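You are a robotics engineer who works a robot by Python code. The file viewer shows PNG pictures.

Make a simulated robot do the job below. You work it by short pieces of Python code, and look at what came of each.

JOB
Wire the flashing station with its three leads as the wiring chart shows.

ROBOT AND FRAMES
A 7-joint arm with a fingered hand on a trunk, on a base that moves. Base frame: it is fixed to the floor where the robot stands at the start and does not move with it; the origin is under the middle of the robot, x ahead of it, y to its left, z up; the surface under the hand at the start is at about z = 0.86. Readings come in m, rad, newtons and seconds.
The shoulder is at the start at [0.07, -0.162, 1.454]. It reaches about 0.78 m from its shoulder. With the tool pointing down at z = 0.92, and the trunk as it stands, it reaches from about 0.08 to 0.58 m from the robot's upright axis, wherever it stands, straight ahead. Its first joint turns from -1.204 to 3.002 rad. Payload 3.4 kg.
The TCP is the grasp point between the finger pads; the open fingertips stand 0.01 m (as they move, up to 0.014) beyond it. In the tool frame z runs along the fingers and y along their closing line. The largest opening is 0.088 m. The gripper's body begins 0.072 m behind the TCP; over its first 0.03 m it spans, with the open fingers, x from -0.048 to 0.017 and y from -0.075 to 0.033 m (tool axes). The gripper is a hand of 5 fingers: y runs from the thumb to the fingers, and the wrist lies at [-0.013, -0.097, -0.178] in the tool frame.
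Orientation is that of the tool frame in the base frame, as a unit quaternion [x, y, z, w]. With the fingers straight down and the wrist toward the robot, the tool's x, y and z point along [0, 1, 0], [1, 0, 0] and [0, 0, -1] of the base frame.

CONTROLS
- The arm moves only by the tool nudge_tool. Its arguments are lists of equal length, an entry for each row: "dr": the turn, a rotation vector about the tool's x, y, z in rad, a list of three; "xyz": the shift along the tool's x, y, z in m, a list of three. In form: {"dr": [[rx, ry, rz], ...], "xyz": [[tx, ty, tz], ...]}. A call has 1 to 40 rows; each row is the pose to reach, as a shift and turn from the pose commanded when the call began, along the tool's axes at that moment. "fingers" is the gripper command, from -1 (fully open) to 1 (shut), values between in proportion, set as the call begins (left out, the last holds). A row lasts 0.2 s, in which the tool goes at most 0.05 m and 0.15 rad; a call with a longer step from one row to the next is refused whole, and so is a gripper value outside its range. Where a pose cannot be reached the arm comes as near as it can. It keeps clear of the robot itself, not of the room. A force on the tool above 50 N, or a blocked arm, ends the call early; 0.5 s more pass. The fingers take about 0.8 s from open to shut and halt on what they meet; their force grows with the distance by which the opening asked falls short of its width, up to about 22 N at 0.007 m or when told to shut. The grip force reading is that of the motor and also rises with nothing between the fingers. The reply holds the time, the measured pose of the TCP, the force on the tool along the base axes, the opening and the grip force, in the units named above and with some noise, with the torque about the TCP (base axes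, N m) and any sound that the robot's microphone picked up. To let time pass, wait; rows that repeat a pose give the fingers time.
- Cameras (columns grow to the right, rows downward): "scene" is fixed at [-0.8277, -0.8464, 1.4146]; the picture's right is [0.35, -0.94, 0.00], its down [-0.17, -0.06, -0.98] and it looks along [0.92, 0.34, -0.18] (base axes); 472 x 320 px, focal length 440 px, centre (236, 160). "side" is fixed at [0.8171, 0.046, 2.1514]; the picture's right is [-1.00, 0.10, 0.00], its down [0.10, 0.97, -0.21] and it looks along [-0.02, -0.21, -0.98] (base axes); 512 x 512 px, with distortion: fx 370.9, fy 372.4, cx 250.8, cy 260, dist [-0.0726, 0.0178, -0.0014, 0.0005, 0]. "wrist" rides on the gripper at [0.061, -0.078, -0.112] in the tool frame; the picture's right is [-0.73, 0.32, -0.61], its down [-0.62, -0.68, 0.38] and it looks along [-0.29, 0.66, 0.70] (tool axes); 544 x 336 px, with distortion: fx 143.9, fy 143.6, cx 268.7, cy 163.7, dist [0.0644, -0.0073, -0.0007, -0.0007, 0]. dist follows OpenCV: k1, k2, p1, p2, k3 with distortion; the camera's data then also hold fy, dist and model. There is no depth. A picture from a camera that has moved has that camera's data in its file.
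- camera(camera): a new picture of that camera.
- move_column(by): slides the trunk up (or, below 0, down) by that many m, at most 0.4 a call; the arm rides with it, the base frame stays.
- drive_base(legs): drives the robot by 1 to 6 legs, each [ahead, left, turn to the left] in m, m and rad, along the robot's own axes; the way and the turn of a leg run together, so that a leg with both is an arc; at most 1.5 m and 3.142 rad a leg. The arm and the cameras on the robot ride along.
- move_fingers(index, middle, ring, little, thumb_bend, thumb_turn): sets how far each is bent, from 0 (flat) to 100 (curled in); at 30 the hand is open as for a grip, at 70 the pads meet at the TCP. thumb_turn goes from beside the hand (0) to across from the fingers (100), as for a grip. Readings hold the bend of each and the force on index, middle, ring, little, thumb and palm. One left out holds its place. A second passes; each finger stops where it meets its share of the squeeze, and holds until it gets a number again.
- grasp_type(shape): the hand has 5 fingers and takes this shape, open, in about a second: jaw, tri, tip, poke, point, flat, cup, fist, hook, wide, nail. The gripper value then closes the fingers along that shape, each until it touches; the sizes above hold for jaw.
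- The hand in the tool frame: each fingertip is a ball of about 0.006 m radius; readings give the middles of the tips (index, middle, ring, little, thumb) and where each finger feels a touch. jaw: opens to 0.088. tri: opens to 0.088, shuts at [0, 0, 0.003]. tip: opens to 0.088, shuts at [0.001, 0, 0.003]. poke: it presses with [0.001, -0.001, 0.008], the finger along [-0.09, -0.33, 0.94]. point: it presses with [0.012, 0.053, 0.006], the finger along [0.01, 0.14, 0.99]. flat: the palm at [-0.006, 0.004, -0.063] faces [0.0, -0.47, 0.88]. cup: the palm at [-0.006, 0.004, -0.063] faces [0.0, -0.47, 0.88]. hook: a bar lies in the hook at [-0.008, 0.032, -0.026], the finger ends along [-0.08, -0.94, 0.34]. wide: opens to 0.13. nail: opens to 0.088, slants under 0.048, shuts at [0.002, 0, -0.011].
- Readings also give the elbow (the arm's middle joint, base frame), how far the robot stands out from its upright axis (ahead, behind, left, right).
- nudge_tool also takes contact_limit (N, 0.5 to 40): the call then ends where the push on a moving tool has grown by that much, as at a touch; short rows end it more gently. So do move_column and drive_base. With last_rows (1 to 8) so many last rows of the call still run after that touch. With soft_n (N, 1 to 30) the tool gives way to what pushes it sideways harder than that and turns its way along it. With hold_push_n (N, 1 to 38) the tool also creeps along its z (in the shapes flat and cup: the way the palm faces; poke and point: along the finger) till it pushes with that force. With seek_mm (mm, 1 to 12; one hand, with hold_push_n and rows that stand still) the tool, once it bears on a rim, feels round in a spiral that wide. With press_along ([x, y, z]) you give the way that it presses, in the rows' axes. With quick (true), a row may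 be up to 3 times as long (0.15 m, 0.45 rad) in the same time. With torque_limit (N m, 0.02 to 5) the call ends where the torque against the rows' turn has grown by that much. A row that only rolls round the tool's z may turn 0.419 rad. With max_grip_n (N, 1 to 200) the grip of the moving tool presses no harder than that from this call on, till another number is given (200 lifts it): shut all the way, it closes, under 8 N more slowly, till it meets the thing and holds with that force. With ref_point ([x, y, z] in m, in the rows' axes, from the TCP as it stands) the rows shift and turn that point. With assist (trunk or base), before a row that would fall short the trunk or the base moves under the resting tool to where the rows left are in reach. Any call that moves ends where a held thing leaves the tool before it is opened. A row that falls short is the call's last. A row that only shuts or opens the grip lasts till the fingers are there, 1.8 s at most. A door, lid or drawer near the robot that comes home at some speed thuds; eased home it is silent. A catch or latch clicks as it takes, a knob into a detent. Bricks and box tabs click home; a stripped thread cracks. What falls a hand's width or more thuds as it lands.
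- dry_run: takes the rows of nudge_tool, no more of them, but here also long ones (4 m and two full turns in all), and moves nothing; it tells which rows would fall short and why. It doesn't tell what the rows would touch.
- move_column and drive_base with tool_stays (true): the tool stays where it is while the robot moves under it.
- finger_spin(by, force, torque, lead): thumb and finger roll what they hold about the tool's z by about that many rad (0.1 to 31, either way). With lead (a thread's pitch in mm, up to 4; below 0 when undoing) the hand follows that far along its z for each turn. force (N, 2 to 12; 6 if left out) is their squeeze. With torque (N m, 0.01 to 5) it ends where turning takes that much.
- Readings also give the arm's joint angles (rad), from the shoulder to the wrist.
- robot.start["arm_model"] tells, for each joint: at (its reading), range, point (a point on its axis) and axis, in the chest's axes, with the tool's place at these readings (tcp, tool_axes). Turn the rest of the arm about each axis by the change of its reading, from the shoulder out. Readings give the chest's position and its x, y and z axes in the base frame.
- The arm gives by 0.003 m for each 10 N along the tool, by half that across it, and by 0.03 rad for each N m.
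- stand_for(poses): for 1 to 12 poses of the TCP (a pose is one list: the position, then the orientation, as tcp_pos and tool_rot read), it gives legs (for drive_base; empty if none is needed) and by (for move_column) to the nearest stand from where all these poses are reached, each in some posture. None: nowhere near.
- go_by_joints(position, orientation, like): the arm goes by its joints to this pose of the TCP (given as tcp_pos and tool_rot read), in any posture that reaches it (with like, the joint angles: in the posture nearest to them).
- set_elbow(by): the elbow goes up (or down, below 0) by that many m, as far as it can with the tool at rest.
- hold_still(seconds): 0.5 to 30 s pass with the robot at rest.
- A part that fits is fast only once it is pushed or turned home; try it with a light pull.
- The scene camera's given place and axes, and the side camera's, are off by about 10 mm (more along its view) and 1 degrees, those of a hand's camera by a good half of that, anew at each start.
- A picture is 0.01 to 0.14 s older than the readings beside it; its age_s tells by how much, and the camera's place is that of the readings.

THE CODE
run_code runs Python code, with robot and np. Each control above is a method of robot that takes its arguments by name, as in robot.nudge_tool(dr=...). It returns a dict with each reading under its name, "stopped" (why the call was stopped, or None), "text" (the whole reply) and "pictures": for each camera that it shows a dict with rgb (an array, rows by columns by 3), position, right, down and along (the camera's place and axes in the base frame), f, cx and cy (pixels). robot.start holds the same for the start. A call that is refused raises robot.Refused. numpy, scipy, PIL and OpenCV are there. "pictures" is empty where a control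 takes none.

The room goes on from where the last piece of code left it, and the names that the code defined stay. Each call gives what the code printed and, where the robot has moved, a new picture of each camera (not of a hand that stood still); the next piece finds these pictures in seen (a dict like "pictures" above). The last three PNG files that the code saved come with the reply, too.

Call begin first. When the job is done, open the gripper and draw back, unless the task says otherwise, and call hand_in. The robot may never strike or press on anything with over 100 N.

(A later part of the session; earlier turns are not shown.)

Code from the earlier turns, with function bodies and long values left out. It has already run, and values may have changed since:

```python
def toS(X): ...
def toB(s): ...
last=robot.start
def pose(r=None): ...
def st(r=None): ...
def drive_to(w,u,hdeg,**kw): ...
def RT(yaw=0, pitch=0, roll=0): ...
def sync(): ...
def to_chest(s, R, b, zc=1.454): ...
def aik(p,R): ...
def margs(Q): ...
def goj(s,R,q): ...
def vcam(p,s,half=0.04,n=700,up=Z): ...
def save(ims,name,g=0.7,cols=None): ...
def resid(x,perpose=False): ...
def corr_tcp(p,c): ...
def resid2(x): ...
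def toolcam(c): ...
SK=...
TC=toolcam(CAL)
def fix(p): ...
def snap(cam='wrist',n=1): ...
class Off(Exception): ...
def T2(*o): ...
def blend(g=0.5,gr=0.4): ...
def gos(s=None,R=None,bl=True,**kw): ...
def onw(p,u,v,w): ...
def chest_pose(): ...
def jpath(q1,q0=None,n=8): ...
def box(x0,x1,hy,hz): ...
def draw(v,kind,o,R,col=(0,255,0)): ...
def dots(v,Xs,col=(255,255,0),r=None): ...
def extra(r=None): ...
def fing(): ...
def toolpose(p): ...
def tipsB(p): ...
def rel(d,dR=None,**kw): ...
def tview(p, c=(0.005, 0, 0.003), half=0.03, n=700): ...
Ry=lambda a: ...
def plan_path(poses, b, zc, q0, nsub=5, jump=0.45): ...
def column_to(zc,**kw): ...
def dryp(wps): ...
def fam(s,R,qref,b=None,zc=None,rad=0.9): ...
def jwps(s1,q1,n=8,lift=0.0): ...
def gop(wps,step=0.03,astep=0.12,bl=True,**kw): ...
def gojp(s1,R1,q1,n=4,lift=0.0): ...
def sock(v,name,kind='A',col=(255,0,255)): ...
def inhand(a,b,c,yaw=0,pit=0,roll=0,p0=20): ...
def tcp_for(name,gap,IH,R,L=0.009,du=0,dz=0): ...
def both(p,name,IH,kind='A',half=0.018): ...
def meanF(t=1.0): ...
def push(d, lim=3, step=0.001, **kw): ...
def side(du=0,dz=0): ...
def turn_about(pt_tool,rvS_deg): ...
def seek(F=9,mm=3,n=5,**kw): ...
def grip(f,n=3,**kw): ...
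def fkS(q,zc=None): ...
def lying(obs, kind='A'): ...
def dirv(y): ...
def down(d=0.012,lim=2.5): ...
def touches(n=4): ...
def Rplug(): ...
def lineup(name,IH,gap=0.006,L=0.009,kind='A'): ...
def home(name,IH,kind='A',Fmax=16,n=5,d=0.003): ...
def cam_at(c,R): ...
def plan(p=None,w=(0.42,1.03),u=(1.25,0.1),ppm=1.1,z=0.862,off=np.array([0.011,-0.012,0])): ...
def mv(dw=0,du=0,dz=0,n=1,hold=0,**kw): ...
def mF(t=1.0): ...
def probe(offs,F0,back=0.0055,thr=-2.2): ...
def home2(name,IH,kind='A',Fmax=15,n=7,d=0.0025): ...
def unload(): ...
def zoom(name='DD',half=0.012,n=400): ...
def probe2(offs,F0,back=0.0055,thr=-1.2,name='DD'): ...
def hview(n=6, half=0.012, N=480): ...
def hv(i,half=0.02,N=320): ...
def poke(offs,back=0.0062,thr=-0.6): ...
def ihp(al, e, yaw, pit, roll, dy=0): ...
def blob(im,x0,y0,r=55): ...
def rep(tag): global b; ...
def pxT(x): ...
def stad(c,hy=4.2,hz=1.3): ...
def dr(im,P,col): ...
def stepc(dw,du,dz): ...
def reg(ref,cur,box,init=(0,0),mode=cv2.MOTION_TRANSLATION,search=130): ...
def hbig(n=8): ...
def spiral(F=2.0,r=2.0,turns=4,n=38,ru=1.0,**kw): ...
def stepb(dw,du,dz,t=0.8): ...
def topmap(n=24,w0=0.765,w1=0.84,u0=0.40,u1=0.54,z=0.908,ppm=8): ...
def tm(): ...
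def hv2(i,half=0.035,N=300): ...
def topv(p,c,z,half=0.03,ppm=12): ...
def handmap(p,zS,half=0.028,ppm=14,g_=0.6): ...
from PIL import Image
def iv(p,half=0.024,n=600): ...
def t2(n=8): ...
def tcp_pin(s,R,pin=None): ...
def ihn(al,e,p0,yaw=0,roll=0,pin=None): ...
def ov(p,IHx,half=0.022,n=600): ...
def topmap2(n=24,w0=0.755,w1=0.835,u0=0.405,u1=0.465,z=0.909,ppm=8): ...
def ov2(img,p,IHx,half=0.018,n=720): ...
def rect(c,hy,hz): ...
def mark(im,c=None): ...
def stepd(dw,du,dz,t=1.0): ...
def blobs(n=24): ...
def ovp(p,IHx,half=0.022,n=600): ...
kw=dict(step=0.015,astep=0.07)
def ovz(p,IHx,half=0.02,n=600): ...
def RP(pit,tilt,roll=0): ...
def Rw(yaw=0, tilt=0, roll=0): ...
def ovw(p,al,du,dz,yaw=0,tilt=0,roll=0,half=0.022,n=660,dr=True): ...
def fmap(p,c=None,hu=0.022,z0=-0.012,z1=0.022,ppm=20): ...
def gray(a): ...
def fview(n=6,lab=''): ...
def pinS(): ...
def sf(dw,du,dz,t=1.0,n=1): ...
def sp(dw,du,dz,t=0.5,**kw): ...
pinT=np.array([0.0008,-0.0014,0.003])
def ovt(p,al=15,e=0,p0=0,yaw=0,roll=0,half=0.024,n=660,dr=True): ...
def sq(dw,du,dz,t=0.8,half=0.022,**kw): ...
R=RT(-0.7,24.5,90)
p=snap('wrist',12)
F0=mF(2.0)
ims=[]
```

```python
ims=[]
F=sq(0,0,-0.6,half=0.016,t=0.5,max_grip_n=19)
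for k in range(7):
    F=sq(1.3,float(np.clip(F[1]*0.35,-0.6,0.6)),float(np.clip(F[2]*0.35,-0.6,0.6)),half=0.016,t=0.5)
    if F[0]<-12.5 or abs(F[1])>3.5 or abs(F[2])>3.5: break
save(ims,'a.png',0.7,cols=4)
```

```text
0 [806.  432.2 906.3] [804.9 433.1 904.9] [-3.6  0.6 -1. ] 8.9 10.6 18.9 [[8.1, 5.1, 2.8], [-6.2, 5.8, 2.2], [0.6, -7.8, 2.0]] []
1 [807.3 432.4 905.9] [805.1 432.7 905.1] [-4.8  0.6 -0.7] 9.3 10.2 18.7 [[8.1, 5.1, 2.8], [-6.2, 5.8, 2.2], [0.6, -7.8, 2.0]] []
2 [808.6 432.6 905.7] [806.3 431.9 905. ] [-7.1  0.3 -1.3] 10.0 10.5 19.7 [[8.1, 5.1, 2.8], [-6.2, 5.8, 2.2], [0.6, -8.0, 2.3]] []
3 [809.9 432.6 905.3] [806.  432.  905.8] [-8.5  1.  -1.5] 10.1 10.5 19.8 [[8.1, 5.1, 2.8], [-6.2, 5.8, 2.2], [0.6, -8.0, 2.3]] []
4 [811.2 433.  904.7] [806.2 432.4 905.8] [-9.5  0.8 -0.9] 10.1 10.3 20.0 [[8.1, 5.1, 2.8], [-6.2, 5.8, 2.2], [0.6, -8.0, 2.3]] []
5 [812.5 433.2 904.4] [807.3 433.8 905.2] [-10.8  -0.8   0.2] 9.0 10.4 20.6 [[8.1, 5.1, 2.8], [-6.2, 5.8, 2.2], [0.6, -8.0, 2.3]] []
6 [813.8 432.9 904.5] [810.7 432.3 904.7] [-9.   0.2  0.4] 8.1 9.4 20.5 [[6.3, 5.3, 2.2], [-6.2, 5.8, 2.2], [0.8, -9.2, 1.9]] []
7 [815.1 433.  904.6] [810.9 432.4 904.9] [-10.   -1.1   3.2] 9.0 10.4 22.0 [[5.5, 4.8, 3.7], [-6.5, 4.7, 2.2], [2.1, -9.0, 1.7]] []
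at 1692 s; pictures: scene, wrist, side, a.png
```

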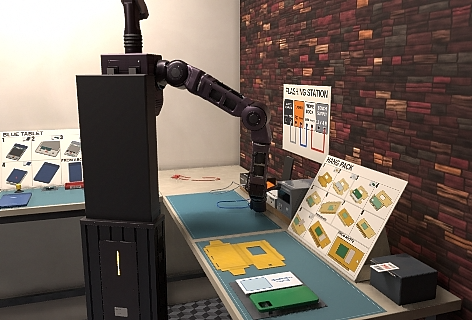

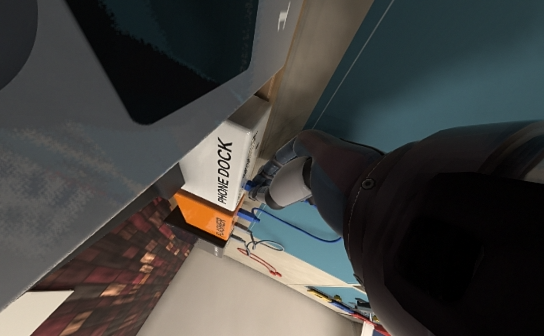

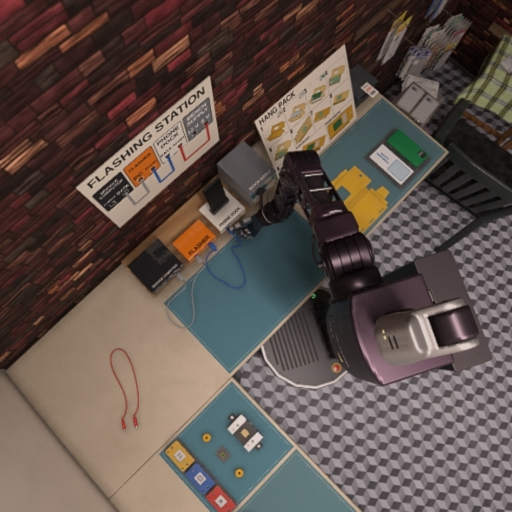

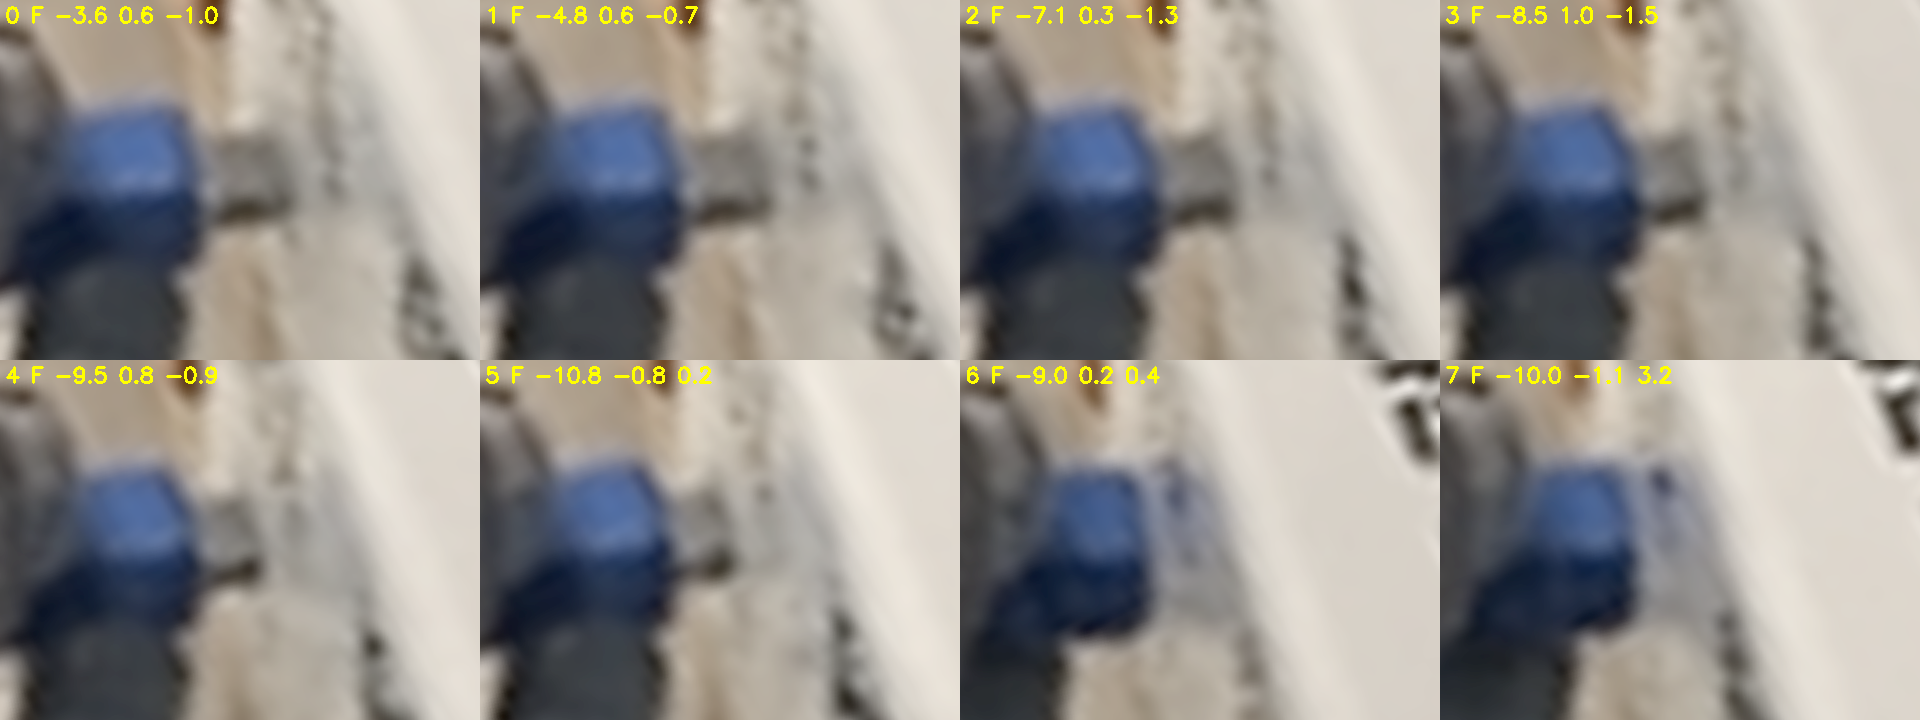

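```python
ims=[]
F=sq(0.8,-0.4,1.0,half=0.016,t=0.5)
for k in range(3):
    if F[0]<-14: break
    F=sq(1.2,float(np.clip(F[1]*0.3,-0.6,0.6)),float(np.clip(F[2]*0.3,-0.6,0.6)),half=0.016,t=0.5)
print(last['touch'], toS(pose()[0]+pose()[1]@TC['position']))
save(ims,'a.png',0.7,cols=4)
```

```text
0 [815.9 432.6 905.6] [810.9 433.1 905.8] [-11.2  -0.7   3. ] 8.7 11.1 22.2 [[5.5, 4.8, 3.7], [-6.3, 5.0, 2.0], [0.7, -9.1, 2.1]] []
1 [817.1 432.3 906.2] [811.  432.9 905.7] [-11.6  -0.1   2.5] 8.3 11.5 22.3 [[7.1, 4.6, 2.4], [-6.3, 5.0, 2.0], [0.7, -9.1, 2.1]] []
2 [818.3 432.3 906.8] [810.9 432.7 906.4] [-14.6   1.1  -0.7] 10.1 12.3 19.8 [[10.0, 5.9, 3.3], [-6.0, 4.9, 2.4], [0.7, -9.1, 2.1]] []
[[0.0085, 0.003, 0.0037], [-0.0065, 0.002, 0.0011], None, None, [0.0005, -0.0056, 0.0024]] [0.8063 0.2951 0.9876]
at 1695 s; pictures: scene, wrist, side, a.png
```

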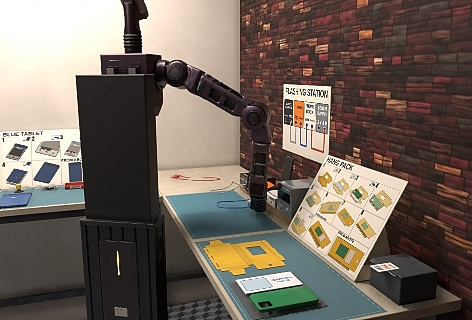

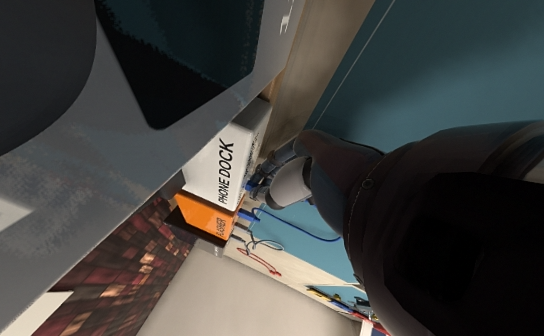

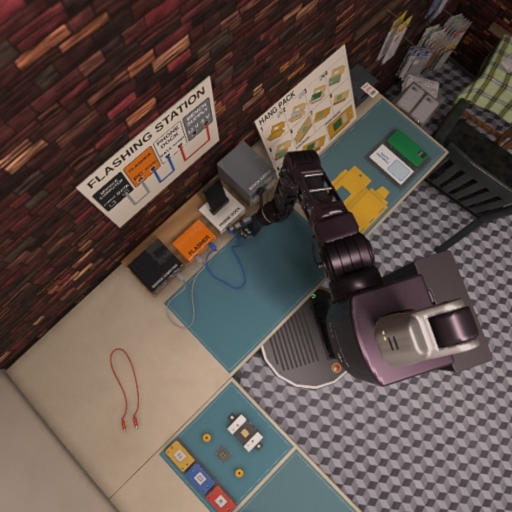

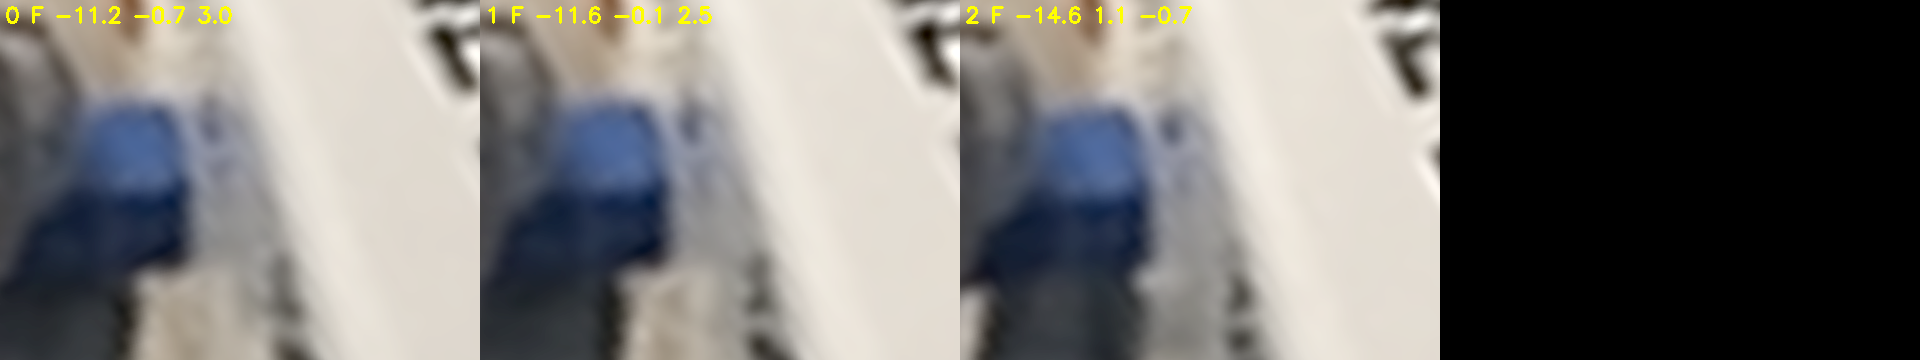

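```python
unload()
F=mF(0.6)-F0; print(F)
grip(0.68,n=5); sync()
ims=[]
F=sq(-2,-4,0,half=0.03,t=0.5); F=sq(-3,-7,0,half=0.03,t=0.5); F=sq(-5,-10,0,half=0.03,t=0.5)
mv(-0.006,-0.008,0,n=2)
p=snap('wrist',12); ims.append(vcam(p,[0.812,0.432,0.906],0.025,480)['rgb'][60:420])
save(ims,'a.png',0.7,cols=2)
```

```text
unloaded [-3.   0.5  0.4]
[-2.9674  0.4491  0.77  ]
t 1700.5 stop None S [0.8079 0.4307 0.9053] F [-0.1 -0.2 -0.5] open 0.0148 grip 0.0 q [-0.16  1.19 -1.29  1.32 -1.64 -0.81 -0.16]
tips [[0.0077, 0.0125, 0.0034], [-0.0078, 0.0128, 0.0019], [-0.0004, -0.0141, 0.0022]] ff [0.0, 0.0, 0.1, 0.1, 0.1, 0.0] bend [64.0, 63.0, 95.0, 96.0, 63.0, 100.0] {} []
0 [807.9 429.1 906.7] [807.7 428.8 908.2] [-0.3  0.3  0.3] 0.1 0.0 0.0 [[7.7, 12.5, 3.4], [-7.8, 12.8, 1.9], [-0.4, -14.1, 2.2]] []
1 [804.9 422.1 906.7] [805.5 422.1 907.6] [-0.1  0.3  0.6] 0.0 0.0 0.2 [[7.7, 12.5, 3.4], [-7.8, 12.8, 1.9], [-0.4, -14.1, 2.2]] []
2 [799.9 412.2 906.7] [798.9 411.8 907. ] [-0.3  0.   0.6] 0.0 0.0 0.0 [[7.7, 12.5, 3.4], [-7.8, 12.8, 1.9], [-0.4, -14.1, 2.2]] []
shot 249
at 1705 s; pictures: scene, wrist, side, a.png
```

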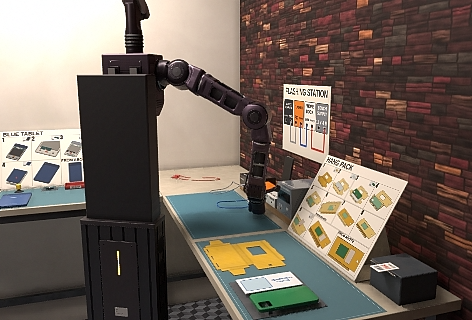

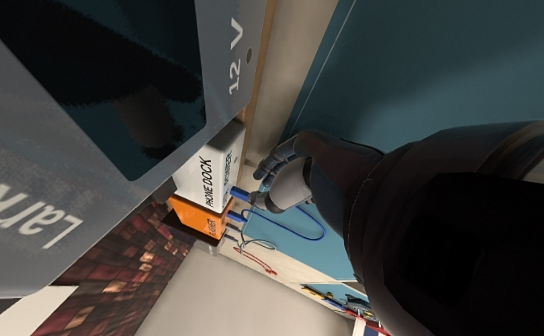

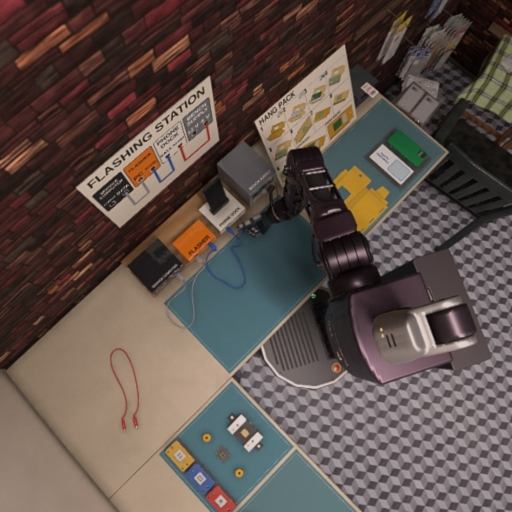

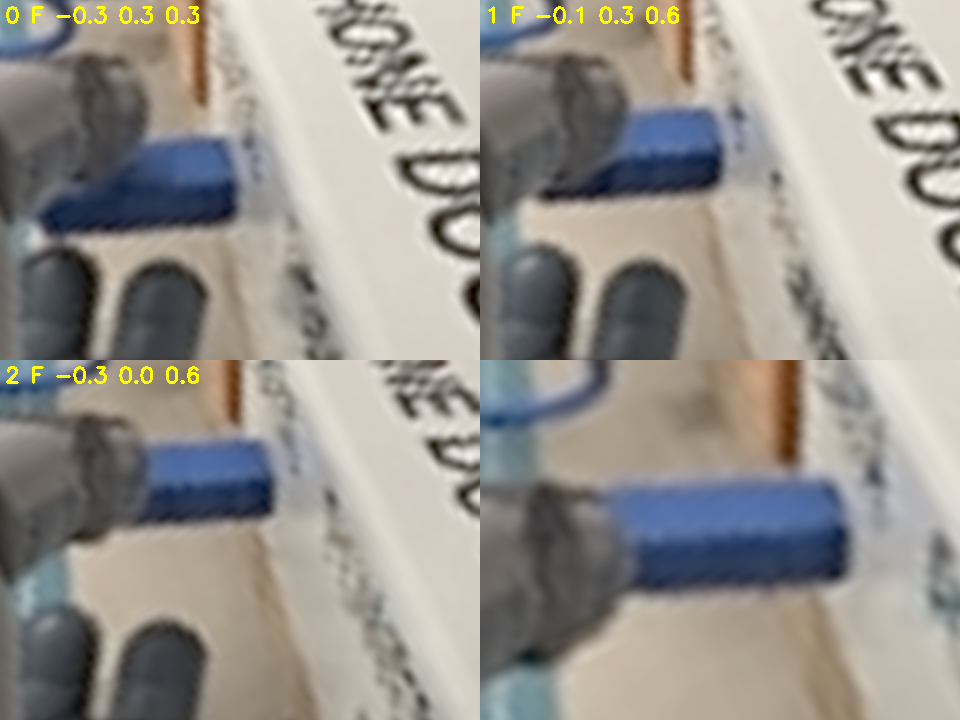

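```python
R=RT(-0.7,28,90)
gos([0.775,0.385,0.912],R,step=0.008)
p=snap('wrist',12); a1=vcam(p,[0.80,0.432,0.906],0.04,700)
gos([0.76,0.385,0.975],RT(-0.7,34,88),**kw)
save([a1],'a.png',0.7)
```

```text
t 1705.9 stop None S [0.7753 0.3842 0.9122] F [-0.1 -0.3 -0.4] open 0.0148 grip 0.0 q [-0.31  1.2  -1.29  1.41 -1.54 -0.96 -0.24]
shot 250
t 1707.3 stop None S [0.7608 0.3857 0.9772] F [-0.5  0.4 -0.6] open 0.0148 grip 0.0 q [-0.4   1.41 -1.27  1.82 -1.27 -1.06 -0.48]
at 1707 s; pictures: scene, wrist, side, a.png
```

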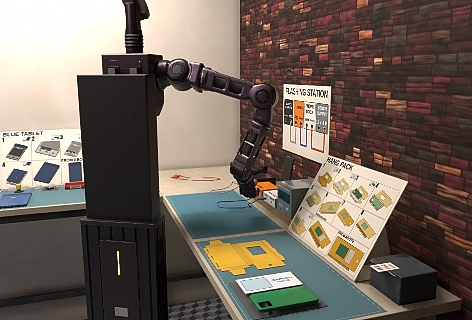

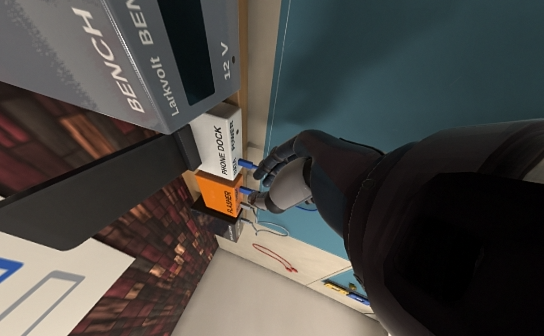

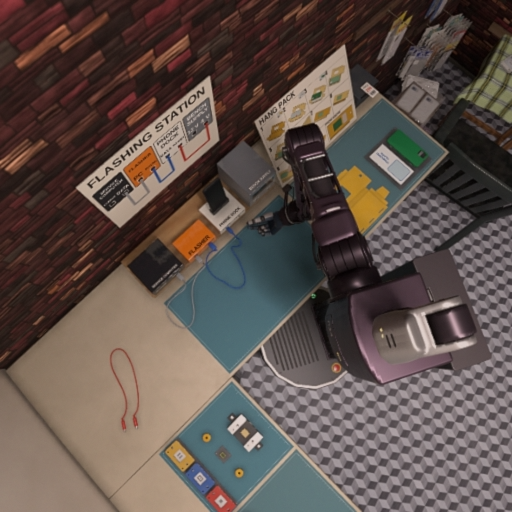

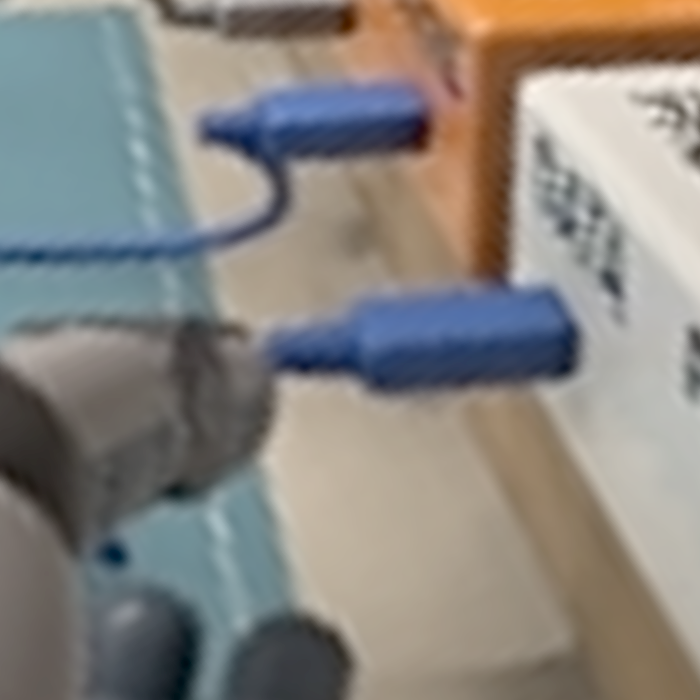

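```python
gos([0.75,0.47,1.0],RT(-0.7,36,64),**kw)
p1=snap('wrist',6)
drive_to(0.27,0.52,90,tool_stays=True); sync(); st()
gos([0.74,0.47,1.0],RT(-0.7,36,35),**kw)
gos([0.72,0.40,1.0],RT(0,25,0),**kw)
p2=snap('wrist',6)
sc=snap('scene',12); sd=snap('side',12)
o,R_=pose(); cs=toS(o+R_@TC['position']); print(cs)
save([vcam(sc,cs,0.1,600),vcam(sd,cs,0.1,600,up=toB([1,0,0])),vcam(p2,[0.83,0.26,0.95],0.12,600)],'a.png',0.7)
```

```text
t 1709.0 stop None S [0.7499 0.4697 0.9998] F [-0.9  0.1  0.4] open 0.0148 grip 0.0 q [-0.15  1.46 -1.13  2.25 -0.29 -1.05 -1.47]
shot 251
base [ 0.269  0.515 90.178] None
t 1716.1 stop None S [0.7504 0.4703 0.9988] F [-0.1 -0.3  0.7] open 0.0148 grip 0.0 q [-0.65  1.4  -1.58  1.89 -0.87 -1.39 -0.27]
t 1718.0 stop None S [0.7393 0.4708 1.0004] F [-0.4 -0.7  0.4] open 0.0148 grip 0.0 q [-0.53  1.58 -1.5   2.15 -0.3  -1.1  -0.85]
t 1720.5 stop None S [0.7183 0.3992 1.0016] F [0.3 1.2 0.1] open 0.0148 grip 0.0 q [-0.5   1.58 -1.43  2.12  0.39 -0.94 -1.64]
shot 252
[0.7155 0.4813 1.1372]
at 1721 s; pictures: scene, wrist, side, a.png
```

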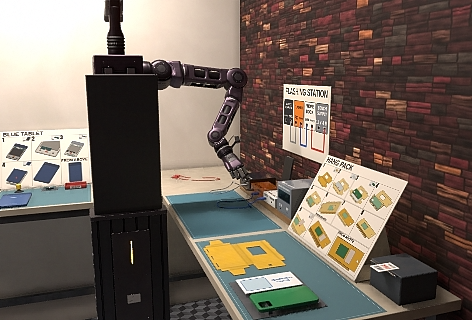

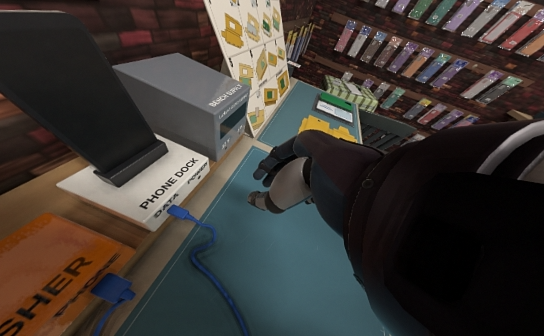

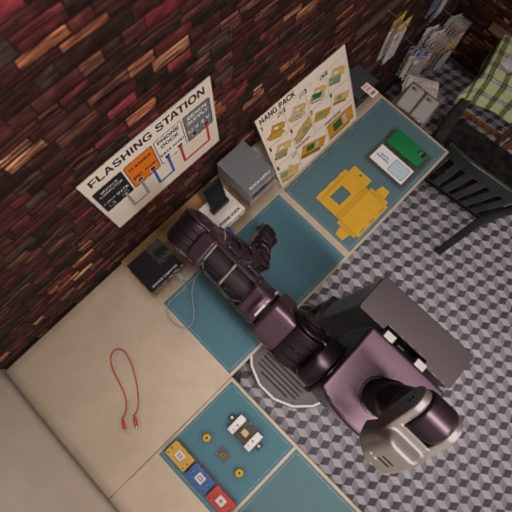

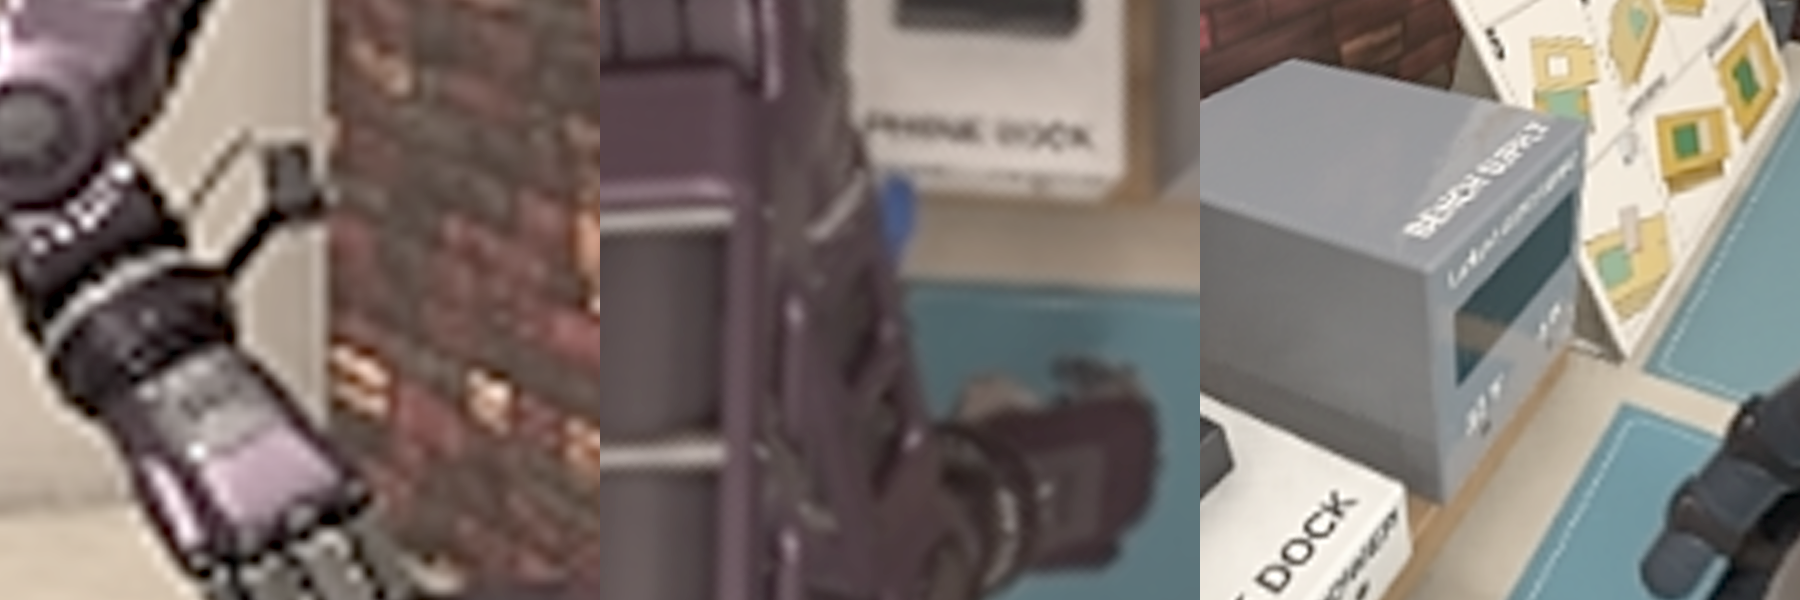

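```python
v=vcam(p2,[0.83,0.26,0.95],0.12,600)
def ray(v,x,y):
    d=v['along']+v['right']*(x-v['cx'])/v['f']+v['down']*(y-v['cy'])/v['f']; return toS(v['position']),toS(d)
for nm,(x,y),wf in (('TL',(225,265),0.8248),('BL',(241,505),0.8248),('TR',(385,118),0.8232),('BR',(372,338),0.8232),('12V',(286,428),0.8243)):
    o_,d=ray(v,x,y); print(nm,(o_+d*(wf-o_[0])/d[0]).round(4))
o_,d=ray(v,425,362); print('poster',(o_+d*(0.86-o_[2])/d[2]).round(4))
def best(s,R,b,zc,k=3):
    Q,el=aik(*to_chest(s,R,b,zc))
    if len(Q)==0: return 'none'
    m=margs(Q); out=[]
    for sg in (-1,1):
        for s5 in (-1,1):
            i=np.where((np.sign(Q[:,5])==sg)&(np.sign(Q[:,4])==s5))[0]
            if len(i): j=i[m[i].argmax()]; out.append((Q[j].round(2).tolist(),round(m[j],2)))
    return out
for b in ((0.27,0.52,90),):
  for zc in (1.3,1.4):
    for s,yaw in (([0.587,1.10,0.87],-31),([0.587,1.10,0.87],149),([0.56,0.9,0.93],30),([0.56,0.6,0.93],90),([0.56,0.3,0.87],120)):
        print(b,zc,s,yaw,best(s,RT(yaw,0,0),b,zc))
```

```text
TL [0.8248 0.3195 1.0043]
BL [0.8248 0.32   0.8927]
TR [0.8232 0.1963 1.004 ]
BR [0.8232 0.1931 0.884 ]
12V [0.8243 0.2837 0.9018]
poster [0.8002 0.1713 0.86  ]
(0.27, 0.52, 90) 1.3 [0.587, 1.1, 0.87] -31 none
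(0.27, 0.52, 90) 1.3 [0.587, 1.1, 0.87] 149 [([0.55, -0.02, 0.52, 1.19, -0.32, -1.03, 0.08], np.float64(0.38)), ([1.2, 0.76, -1.89, 1.19, 0.67, -0.77, 1.61], np.float64(0.65)), ([1.31, 0.73, -2.11, 1.19, -2.43, 0.7, -1.41], np.float64(0.44)), ([1.39, -0.17, 2.28, 1.19, 2.39, 0.38, 1.83], np.float64(0.23))]
(0.27, 0.52, 90) 1.3 [0.56, 0.9, 0.93] 30 [([1.66, -0.32, 2.45, 1.61, -2.58, -0.84, 2.09], np.float64(0.08)), ([1.66, 0.7, -2.46, 1.61, 1.82, -1.36, -2.92], np.float64(0.05)), ([1.66, 0.7, -2.46, 1.61, -1.32, 1.36, 0.22], np.float64(0.05)), ([1.66, -0.32, 2.45, 1.61, 0.56, 0.84, -1.05], np.float64(0.08))]
(0.27, 0.52, 90) 1.3 [0.56, 0.6, 0.93] 90 none
(0.27, 0.52, 90) 1.3 [0.56, 0.3, 0.87] 120 [([1.57, 2.57, 2.63, 1.63, -1.53, -1.16, 3.11], np.float64(-0.11)), ([-0.47, -0.44, 2.31, 1.63, 1.27, -1.49, -1.34], np.float64(-0.07)), ([-0.47, -0.44, 2.31, 1.63, -1.88, 1.49, 1.8], np.float64(-0.07)), ([1.65, 2.48, 2.46, 1.63, 1.72, 1.29, -0.02], np.float64(0.09))]
(0.27, 0.52, 90) 1.4 [0.587, 1.1, 0.87] -31 none
(0.27, 0.52, 90) 1.4 [0.587, 1.1, 0.87] 149 [([0.6, 0.3, -0.26, 0.61, -0.02, -0.63, 0.71], np.float64(0.57)), ([0.97, 0.48, -1.93, 0.61, 0.75, -0.45, 1.57], np.float64(0.57)), ([1.0, 0.47, -2.03, 0.61, -2.35, 0.43, -1.53], np.float64(0.51)), ([1.04, -0.01, 2.19, 0.61, 1.99, 0.18, 2.43], np.float64(0.38))]
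(0.27, 0.52, 90) 1.4 [0.56, 0.9, 0.93] 30 [([1.37, -0.24, 2.44, 1.29, -2.55, -0.84, 2.22], np.float64(0.13)), ([1.24, 0.66, -2.16, 1.29, 1.63, -1.38, -2.99], np.float64(0.02)), ([1.33, 0.6, -2.36, 1.29, -1.38, 1.27, 0.14], np.float64(0.15)), ([1.37, -0.24, 2.44, 1.29, 0.59, 0.84, -0.92], np.float64(0.13))]
(0.27, 0.52, 90) 1.4 [0.56, 0.6, 0.93] 90 [([-0.95, -0.2, 0.28, 2.27, -0.54, -1.15, 1.44], np.float64(0.2)), ([0.83, -0.44, 2.66, 2.27, 0.5, -1.02, -1.14], np.float64(-0.09)), ([0.83, -0.44, 2.66, 2.27, -2.64, 1.02, 2.0], np.float64(-0.09)), ([-0.95, -0.2, 0.28, 2.27, 2.6, 1.15, -1.7], np.float64(0.2))]
(0.27, 0.52, 90) 1.4 [0.56, 0.3, 0.87] 120 [([-1.01, 0.63, -1.14, 1.23, -1.15, -1.36, -3.0], np.float64(0.0)), ([-0.42, -0.32, 2.31, 1.23, 1.19, -1.33, -1.65], np.float64(0.08)), ([-0.42, -0.32, 2.31, 1.23, -1.95, 1.33, 1.5], np.float64(0.08)), ([-1.06, 0.61, -1.03, 1.23, 1.93, 1.31, 0.12], np.float64(0.09))]
at 1721 s; pictures: none, as the robot has not moved
```

```python
def best1(s,R,b,zc):
    r=best(s,R,b,zc)
    return r if r=='none' else [(q,float(m)) for q,m in r if m>0.15]
for b in ((0.27,0.52,90),(0.27,0.35,90),(0.27,0.35,60)):
  for zc in (1.4,):
    for s,yaw,pit in (([0.81,0.227,0.909],-0.7,6),([0.81,0.373,0.909],-0.7,3),([0.62,0.3,0.95],45,0),([0.58,0.62,0.87],90,0),([0.58,0.5,0.87],60,0)):
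        print(b,zc,s,yaw,best1(s,RT(yaw,pit,0),b,zc))
print(last['trunk travel left (down, up)'],last['chest position'],last['stands out'])
```

```text
(0.27, 0.52, 90) 1.4 [0.81, 0.227, 0.909] -0.7 [([-0.5, 1.08, -1.99, 0.86, -2.16, -0.24, 0.89], 0.57), ([2.17, 2.08, 2.14, 0.86, 2.32, -0.21, 2.17], 0.43), ([2.36, 2.05, 1.72, 0.86, -0.02, 0.16, -1.55], 0.52), ([-0.56, 1.09, -1.85, 0.86, 0.8, 0.21, -2.14], 0.59)]
(0.27, 0.52, 90) 1.4 [0.81, 0.373, 0.909] -0.7 [([0.18, 0.44, 2.28, 1.27, -0.96, -1.09, 1.08], 0.28), ([0.12, 1.37, -2.2, 1.27, 2.21, -0.2, 2.65], 0.36), ([-0.37, 1.4, -1.57, 1.27, -1.27, 0.3, -0.29], 0.78), ([0.18, 0.44, 2.28, 1.27, 2.18, 1.09, -2.06], 0.28)]
(0.27, 0.52, 90) 1.4 [0.62, 0.3, 0.95] 45 [([1.92, 2.05, 2.24, 1.92, -0.25, -1.15, -2.36], 0.26)]
(0.27, 0.52, 90) 1.4 [0.58, 0.62, 0.87] 90 [([-0.81, -0.09, 0.27, 2.01, -0.55, -1.1, 1.56], 0.31), ([-0.81, -0.09, 0.27, 2.01, 2.59, 1.1, -1.58], 0.27)]
(0.27, 0.52, 90) 1.4 [0.58, 0.5, 0.87] 60 [([-0.97, -0.16, 0.36, 1.99, -0.46, -1.18, 1.95], 0.18), ([-0.97, -0.16, 0.36, 1.99, 2.68, 1.18, -1.19], 0.18)]
(0.27, 0.35, 90) 1.4 [0.81, 0.227, 0.909] -0.7 [([0.22, 0.38, 2.21, 1.34, -0.93, -1.1, 1.14], 0.32), ([-0.22, 1.43, -1.67, 1.34, -1.55, 0.34, 0.04], 0.9), ([0.22, 0.38, 2.21, 1.34, 2.22, 1.1, -2.0], 0.32)]
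(0.27, 0.35, 90) 1.4 [0.81, 0.373, 0.909] -0.7 [([0.67, 0.39, 2.17, 1.35, -1.41, -1.01, 1.32], 0.4), ([0.43, 1.46, -1.88, 1.35, -1.47, 0.77, -0.08], 0.64), ([0.67, 0.39, 2.17, 1.35, 1.73, 1.01, -1.82], 0.4)]
(0.27, 0.35, 90) 1.4 [0.62, 0.3, 0.95] 45 []
(0.27, 0.35, 90) 1.4 [0.58, 0.62, 0.87] 90 [([-0.23, -0.22, 0.43, 1.79, -0.71, -1.23, 1.25], 0.18), ([-0.23, -0.22, 0.43, 1.79, 2.43, 1.23, -1.9], 0.18)]
(0.27, 0.35, 90) 1.4 [0.58, 0.5, 0.87] 60 []
(0.27, 0.35, 60) 1.4 [0.81, 0.227, 0.909] -0.7 [([0.83, 0.11, 2.02, 1.47, -1.35, -0.76, 1.08], 0.51), ([0.77, 1.35, -1.95, 1.47, -2.0, 1.04, -0.0], 0.37), ([0.83, 0.11, 2.02, 1.47, 1.79, 0.76, -2.06], 0.51)]
(0.27, 0.35, 60) 1.4 [0.81, 0.373, 0.909] -0.7 [([1.1, 0.0, 2.14, 1.31, -2.01, -0.74, 1.64], 0.41), ([1.16, 1.01, -2.25, 1.31, -1.69, 1.16, -0.03], 0.25), ([1.1, 0.0, 2.14, 1.31, 1.13, 0.74, -1.5], 0.41)]
(0.27, 0.35, 60) 1.4 [0.62, 0.3, 0.95] 45 []
(0.27, 0.35, 60) 1.4 [0.58, 0.62, 0.87] 90 [([-0.08, -0.23, -0.09, 1.55, -0.85, -1.24, 1.27], 0.17), ([-0.08, -0.23, -0.09, 1.55, 2.29, 1.24, -1.87], 0.17)]
(0.27, 0.35, 60) 1.4 [0.58, 0.5, 0.87] 60 []
[-0.89, 0.05] [0.572, 0.1202, 1.4044] [0.261, 0.261, 0.261, 0.537]
at 1721 s; pictures: none, as the robot has not moved
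```

```python
def dpath(W,n=6,show=True):
    # W: list of (s,yaw,pitch,base,zc)
    pts=[]
    for a,b in zip(W[:-1],W[1:]):
        for t in np.linspace(0,1,n,endpoint=False):
            pts.append([np.array(x,float)*(1-t)+np.array(y,float)*t for x,y in zip(a,b)])
    pts.append([np.array(x,float) for x in W[-1]])
    Qs=[];V=None;BP=[]
    for s,yaw,pit,b,zc in pts:
        Q,el=aik(*to_chest(s,RT(float(yaw),float(pit),0),tuple(b),float(zc)))
        if len(Q)==0: print('none at',s,yaw,b); return
        m=margs(Q); k=m>-0.05; Q=Q[k]; m=np.minimum(m[k],0.6)
        if len(Q)==0: print('limits at',s,yaw,b); return
        if V is None: V=m.copy(); C=-m*0
        else:
            D=np.abs(Q[:,None]-Qs[-1][None]).max(2); sc=np.where(D<0.45,np.minimum(V[None],m[:,None])-0.002*(C[None]+D**2*10),-9)
            j=sc.argmax(1); i=np.arange(len(Q)); V=np.where(sc[i,j]>-8,np.minimum(V[j],m),-9); C=C[j]+D[i,j]**2*10; BP.append(j)
        Qs.append(Q)
    i=(V-0.002*C).argmax(); print('margin',V[i].round(2)); path=[Qs[-1][i]]
    for j,Q in zip(BP[::-1],Qs[-2::-1]): i=j[i]; path.append(Q[i])
    path=path[::-1]
    if show:
        for k in range(0,len(path),n): print(W[k//n],path[k].round(2))
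    return path
W_=[([0.587,1.10,0.87],149,0,(0.27,0.52,90),1.35),([0.58,0.98,0.97],125,0,(0.27,0.52,90),1.4),([0.58,0.62,0.97],100,0,(0.15,0.3,55),1.42),([0.60,0.33,0.97],50,0,(0.1,0.3,15),1.42),([0.72,0.227,0.95],0,5,(0.2,0.3,10),1.4),([0.81,0.227,0.909],0,6,(0.22,0.3,10),1.4)]
pa=dpath(W_)
W_=[([0.587,1.10,0.87],149,0,(0.27,0.52,90),1.35),([0.58,0.98,0.97],125,0,(0.27,0.52,90),1.4),([0.58,0.62,0.97],100,0,(0.15,0.25,70),1.42),([0.62,0.33,0.97],50,0,(0.1,0.2,55),1.42),([0.72,0.227,0.95],0,5,(0.2,0.25,60),1.4),([0.81,0.227,0.909],0,6,(0.25,0.28,60),1.4)]
pb=dpath(W_)
Image.fromarray(plan(w=(-0.3,1.03),u=(1.25,-0.7),ppm=0.6,z=0.45)).save('a.png')
```

```text
none at [0.81  0.227 0.909] 0.0 [ 0.22  0.3  10.  ]
margin 0.14
([0.587, 1.1, 0.87], 149, 0, (0.27, 0.52, 90), 1.35) [ 1.2   0.61 -2.17  0.97 -2.43  0.57 -1.35]
([0.58, 0.98, 0.97], 125, 0, (0.27, 0.52, 90), 1.4) [ 1.39  0.85 -2.28  1.71 -2.54  1.16 -0.76]
([0.58, 0.62, 0.97], 100, 0, (0.15, 0.25, 70), 1.42) [ 1.35  0.65 -2.27  1.5  -2.39  1.15 -0.72]
([0.62, 0.33, 0.97], 50, 0, (0.1, 0.2, 55), 1.42) [ 1.39  0.8  -2.38  1.61 -2.13  1.25 -0.31]
([0.72, 0.227, 0.95], 0, 5, (0.2, 0.25, 60), 1.4) [ 1.28  1.24 -2.3   1.65 -1.89  1.24  0.12]
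([0.81, 0.227, 0.909], 0, 6, (0.25, 0.28, 60), 1.4) [ 1.05  1.19 -2.18  1.36 -1.85  1.09 -0.04]
at 1721 s; pictures: a.png
```

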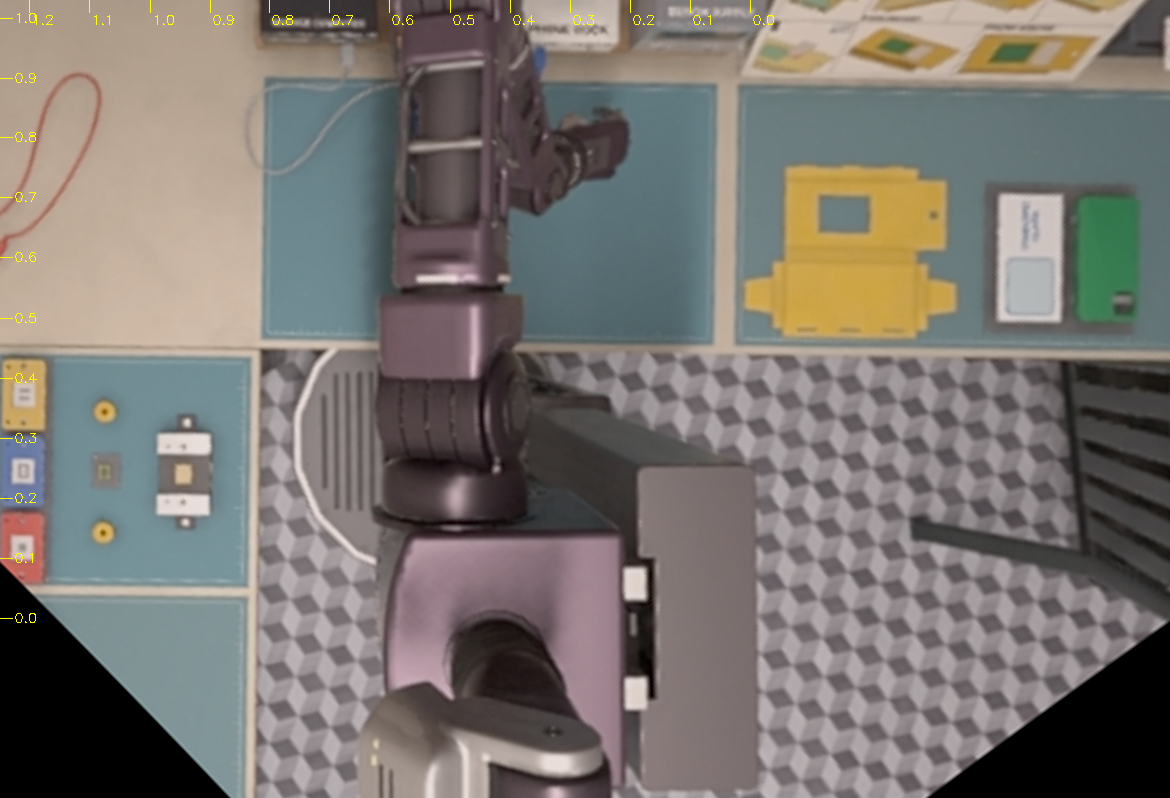

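```python
W_=[([0.587,1.10,0.87],149,0,(0.27,0.52,90),1.35),([0.58,1.02,0.95],140,0,(0.27,0.50,90),1.42),([0.58,0.62,0.95],115,0,(0.15,0.12,90),1.44),([0.60,0.38,0.95],70,0,(0.08,0.05,90),1.44),([0.70,0.25,0.95],20,3,(0.15,0.15,90),1.44),([0.76,0.227,0.93],0,6,(0.22,0.25,90),1.42),([0.81,0.227,0.909],0,6,(0.24,0.27,90),1.4)]
pb=dpath(W_)
W_=[([0.587,1.10,0.87],149,0,(0.27,0.52,90),1.35),([0.58,1.02,0.95],140,0,(0.27,0.50,90),1.42),([0.58,0.62,0.95],115,0,(0.10,0.2,75),1.44),([0.60,0.38,0.95],70,0,(0.03,0.2,65),1.44),([0.70,0.25,0.95],20,3,(0.12,0.25,70),1.44),([0.76,0.227,0.93],0,6,(0.20,0.30,75),1.42),([0.81,0.227,0.909],0,6,(0.24,0.32,75),1.4)]
pb=dpath(W_)
```

```text
margin 0.37
([0.587, 1.1, 0.87], 149, 0, (0.27, 0.52, 90), 1.35) [ 0.52  0.08  0.36  0.97 -0.26 -0.86  0.26]
([0.58, 1.02, 0.95], 140, 0, (0.27, 0.5, 90), 1.42) [ 0.32 -0.01  0.38  1.36 -0.35 -1.04  0.38]
([0.58, 0.62, 0.95], 115, 0, (0.15, 0.12, 90), 1.44) [ 0.53  0.05  0.78  1.03 -0.68 -0.89  0.59]
([0.6, 0.38, 0.95], 70, 0, (0.08, 0.05, 90), 1.44) [ 0.57  0.02  1.31  1.24 -1.04 -0.99  0.91]
([0.7, 0.25, 0.95], 20, 3, (0.15, 0.15, 90), 1.44) [ 0.62  0.21  1.9   1.39 -1.23 -1.02  1.17]
([0.76, 0.227, 0.93], 0, 6, (0.22, 0.25, 90), 1.42) [ 0.53  0.36  2.16  1.42 -1.2  -1.02  1.22]
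([0.81, 0.227, 0.909], 0, 6, (0.24, 0.27, 90), 1.4) [ 0.44  0.45  2.17  1.26 -1.2  -1.03  1.27]
margin 0.32
([0.587, 1.1, 0.87], 149, 0, (0.27, 0.52, 90), 1.35) [ 0.52  0.08  0.36  0.97 -0.26 -0.86  0.26]
([0.58, 1.02, 0.95], 140, 0, (0.27, 0.5, 90), 1.42) [ 0.32 -0.01  0.38  1.36 -0.35 -1.04  0.38]
([0.58, 0.62, 0.95], 115, 0, (0.1, 0.2, 75), 1.44) [ 0.42  0.04  0.46  1.12 -0.47 -0.94  0.55]
([0.6, 0.38, 0.95], 70, 0, (0.03, 0.2, 65), 1.44) [ 0.39 -0.08  0.91  1.36 -0.77 -1.04  0.75]
([0.7, 0.25, 0.95], 20, 3, (0.12, 0.25, 70), 1.44) [ 0.56  0.08  1.59  1.37 -1.11 -1.06  1.11]
([0.76, 0.227, 0.93], 0, 6, (0.2, 0.3, 75), 1.42) [ 0.52  0.22  1.86  1.38 -1.14 -1.09  1.26]
([0.81, 0.227, 0.909], 0, 6, (0.24, 0.32, 75), 1.4) [ 0.47  0.27  1.86  1.33 -1.11 -1.09  1.25]
at 1721 s; pictures: none, as the robot has not moved
```

```python
gos([0.66,0.50,1.06],RT(0,25,0),step=0.03)
sR=[0.587,1.10,1.0]; RR=RT(149,0,0)
q1,m=fam(sR,RR,np.array([0.4,0.0,0.4,1.3,-0.3,-1.0,0.3]),rad=0.5); print(q1,m)
jpath(q1,n=10)
```

```text
t 1722.2 stop None S [0.662  0.5018 1.0588] F [0.3 1.  0.4] open 0.0148 grip 0.1 q [-0.35  1.72 -1.21  2.5   0.72 -1.28 -1.76]
[ 0.5986 -0.0649  0.5914  1.2553 -0.3709 -1.0858  0.0016] 0.3279187874891707
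  tcp [0.66  0.501 1.06 ] cam [0.668 0.578 1.186] wr [0.574 0.599 1.215] el [0.74  0.606 1.418]
  tcp [0.643 0.63  0.994] cam [0.654 0.64  1.141] wr [0.563 0.66  1.177] el [0.738 0.595 1.362]
  tcp [0.628 0.764 0.977] cam [0.637 0.708 1.114] wr [0.552 0.732 1.163] el [0.725 0.596 1.306]
  tcp [0.625 0.883 1.001] cam [0.619 0.778 1.105] wr [0.547 0.803 1.17 ] el [0.702 0.609 1.255]
  tcp [0.639 0.972 1.042] cam [0.605 0.843 1.108] wr [0.553 0.864 1.191] el [0.67  0.63  1.212]
  tcp [0.663 1.028 1.079] cam [0.595 0.902 1.117] wr [0.567 0.911 1.214] el [0.631 0.659 1.178]
  tcp [0.684 1.059 1.093] cam [0.587 0.953 1.127] wr [0.583 0.944 1.227] el [0.586 0.691 1.156]
  tcp [0.688 1.075 1.08 ] cam [0.573 0.996 1.13 ] wr [0.593 0.969 1.224] el [0.535 0.725 1.146]
  tcp [0.659 1.089 1.044] cam [0.547 1.034 1.124] wr [0.585 0.991 1.206] el [0.481 0.756 1.149]
  tcp [0.589 1.103 1.   ] cam [0.498 1.068 1.112] wr [0.55  1.013 1.178] el [0.425 0.782 1.162]
at 1722 s; pictures: scene, wrist, side
```

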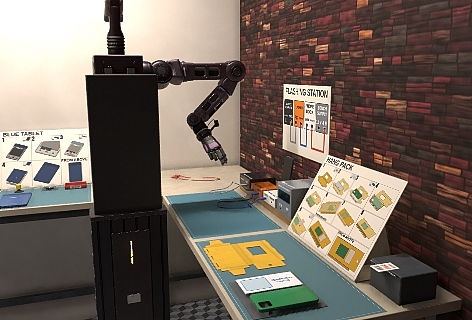

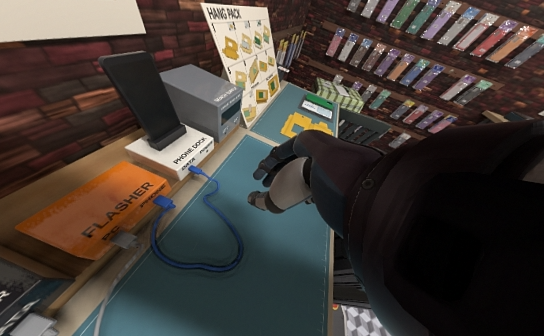

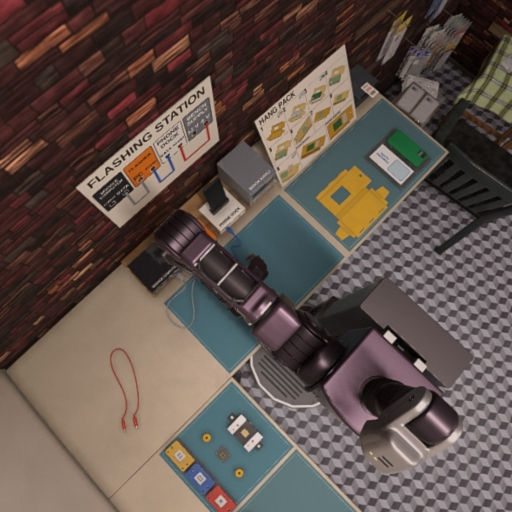

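```python
goj(sR,RR,q1)
grip(0.35,n=4,max_grip_n=10)
column_to(1.35); sync(); st()
gos([0.589,1.099,0.92],RR,step=0.015)
p=snap('wrist',8)
save([handmap(p,0.865,half=0.025),topv(p,[0.59,1.105],0.865,half=0.05,ppm=7)],'a.png',1.0)
```

```text
t 1726.1 stop None S [0.5873 1.1004 0.9998] F [-0.3 -0.9 -0.8] open 0.0148 grip 0.0 q [ 0.55 -0.01  0.47  1.29 -0.31 -1.13  0.1 ]
t 1727.5 stop None S [0.5875 1.1005 0.9998] F [-0.4  0.5 -0.4] open 0.0277 grip 0.0 q [ 0.55 -0.01  0.47  1.29 -0.31 -1.13  0.1 ]
tips [[0.0077, 0.0202, 0.0026], [-0.0069, 0.0198, 0.0039], [0.0001, -0.0204, 0.0029]] ff [0.1, 0.0, 0.0, 0.0, 0.0, 0.0] bend [57.0, 57.0, 95.0, 96.0, 57.0, 100.0] {} []
t 1728.8 stop None S [0.5861 1.1011 0.9446] F [ 0.4  0.7 -0.2] open 0.0277 grip 0.0 q [ 0.55 -0.02  0.48  1.28 -0.32 -1.13  0.08]
chest z 1.3507
t 1728.8 stop None S [0.5861 1.1011 0.9446] F [ 0.4  0.7 -0.2] open 0.0277 grip 0.0 q [ 0.55 -0.02  0.48  1.28 -0.32 -1.13  0.08]
t 1729.5 stop None S [0.5907 1.0995 0.9212] F [0.3 0.  0.2] open 0.0277 grip 0.1 q [ 0.52  0.03  0.43  1.21 -0.28 -1.05  0.15]
shot 253
at 1730 s; pictures: scene, wrist, side, a.png
```

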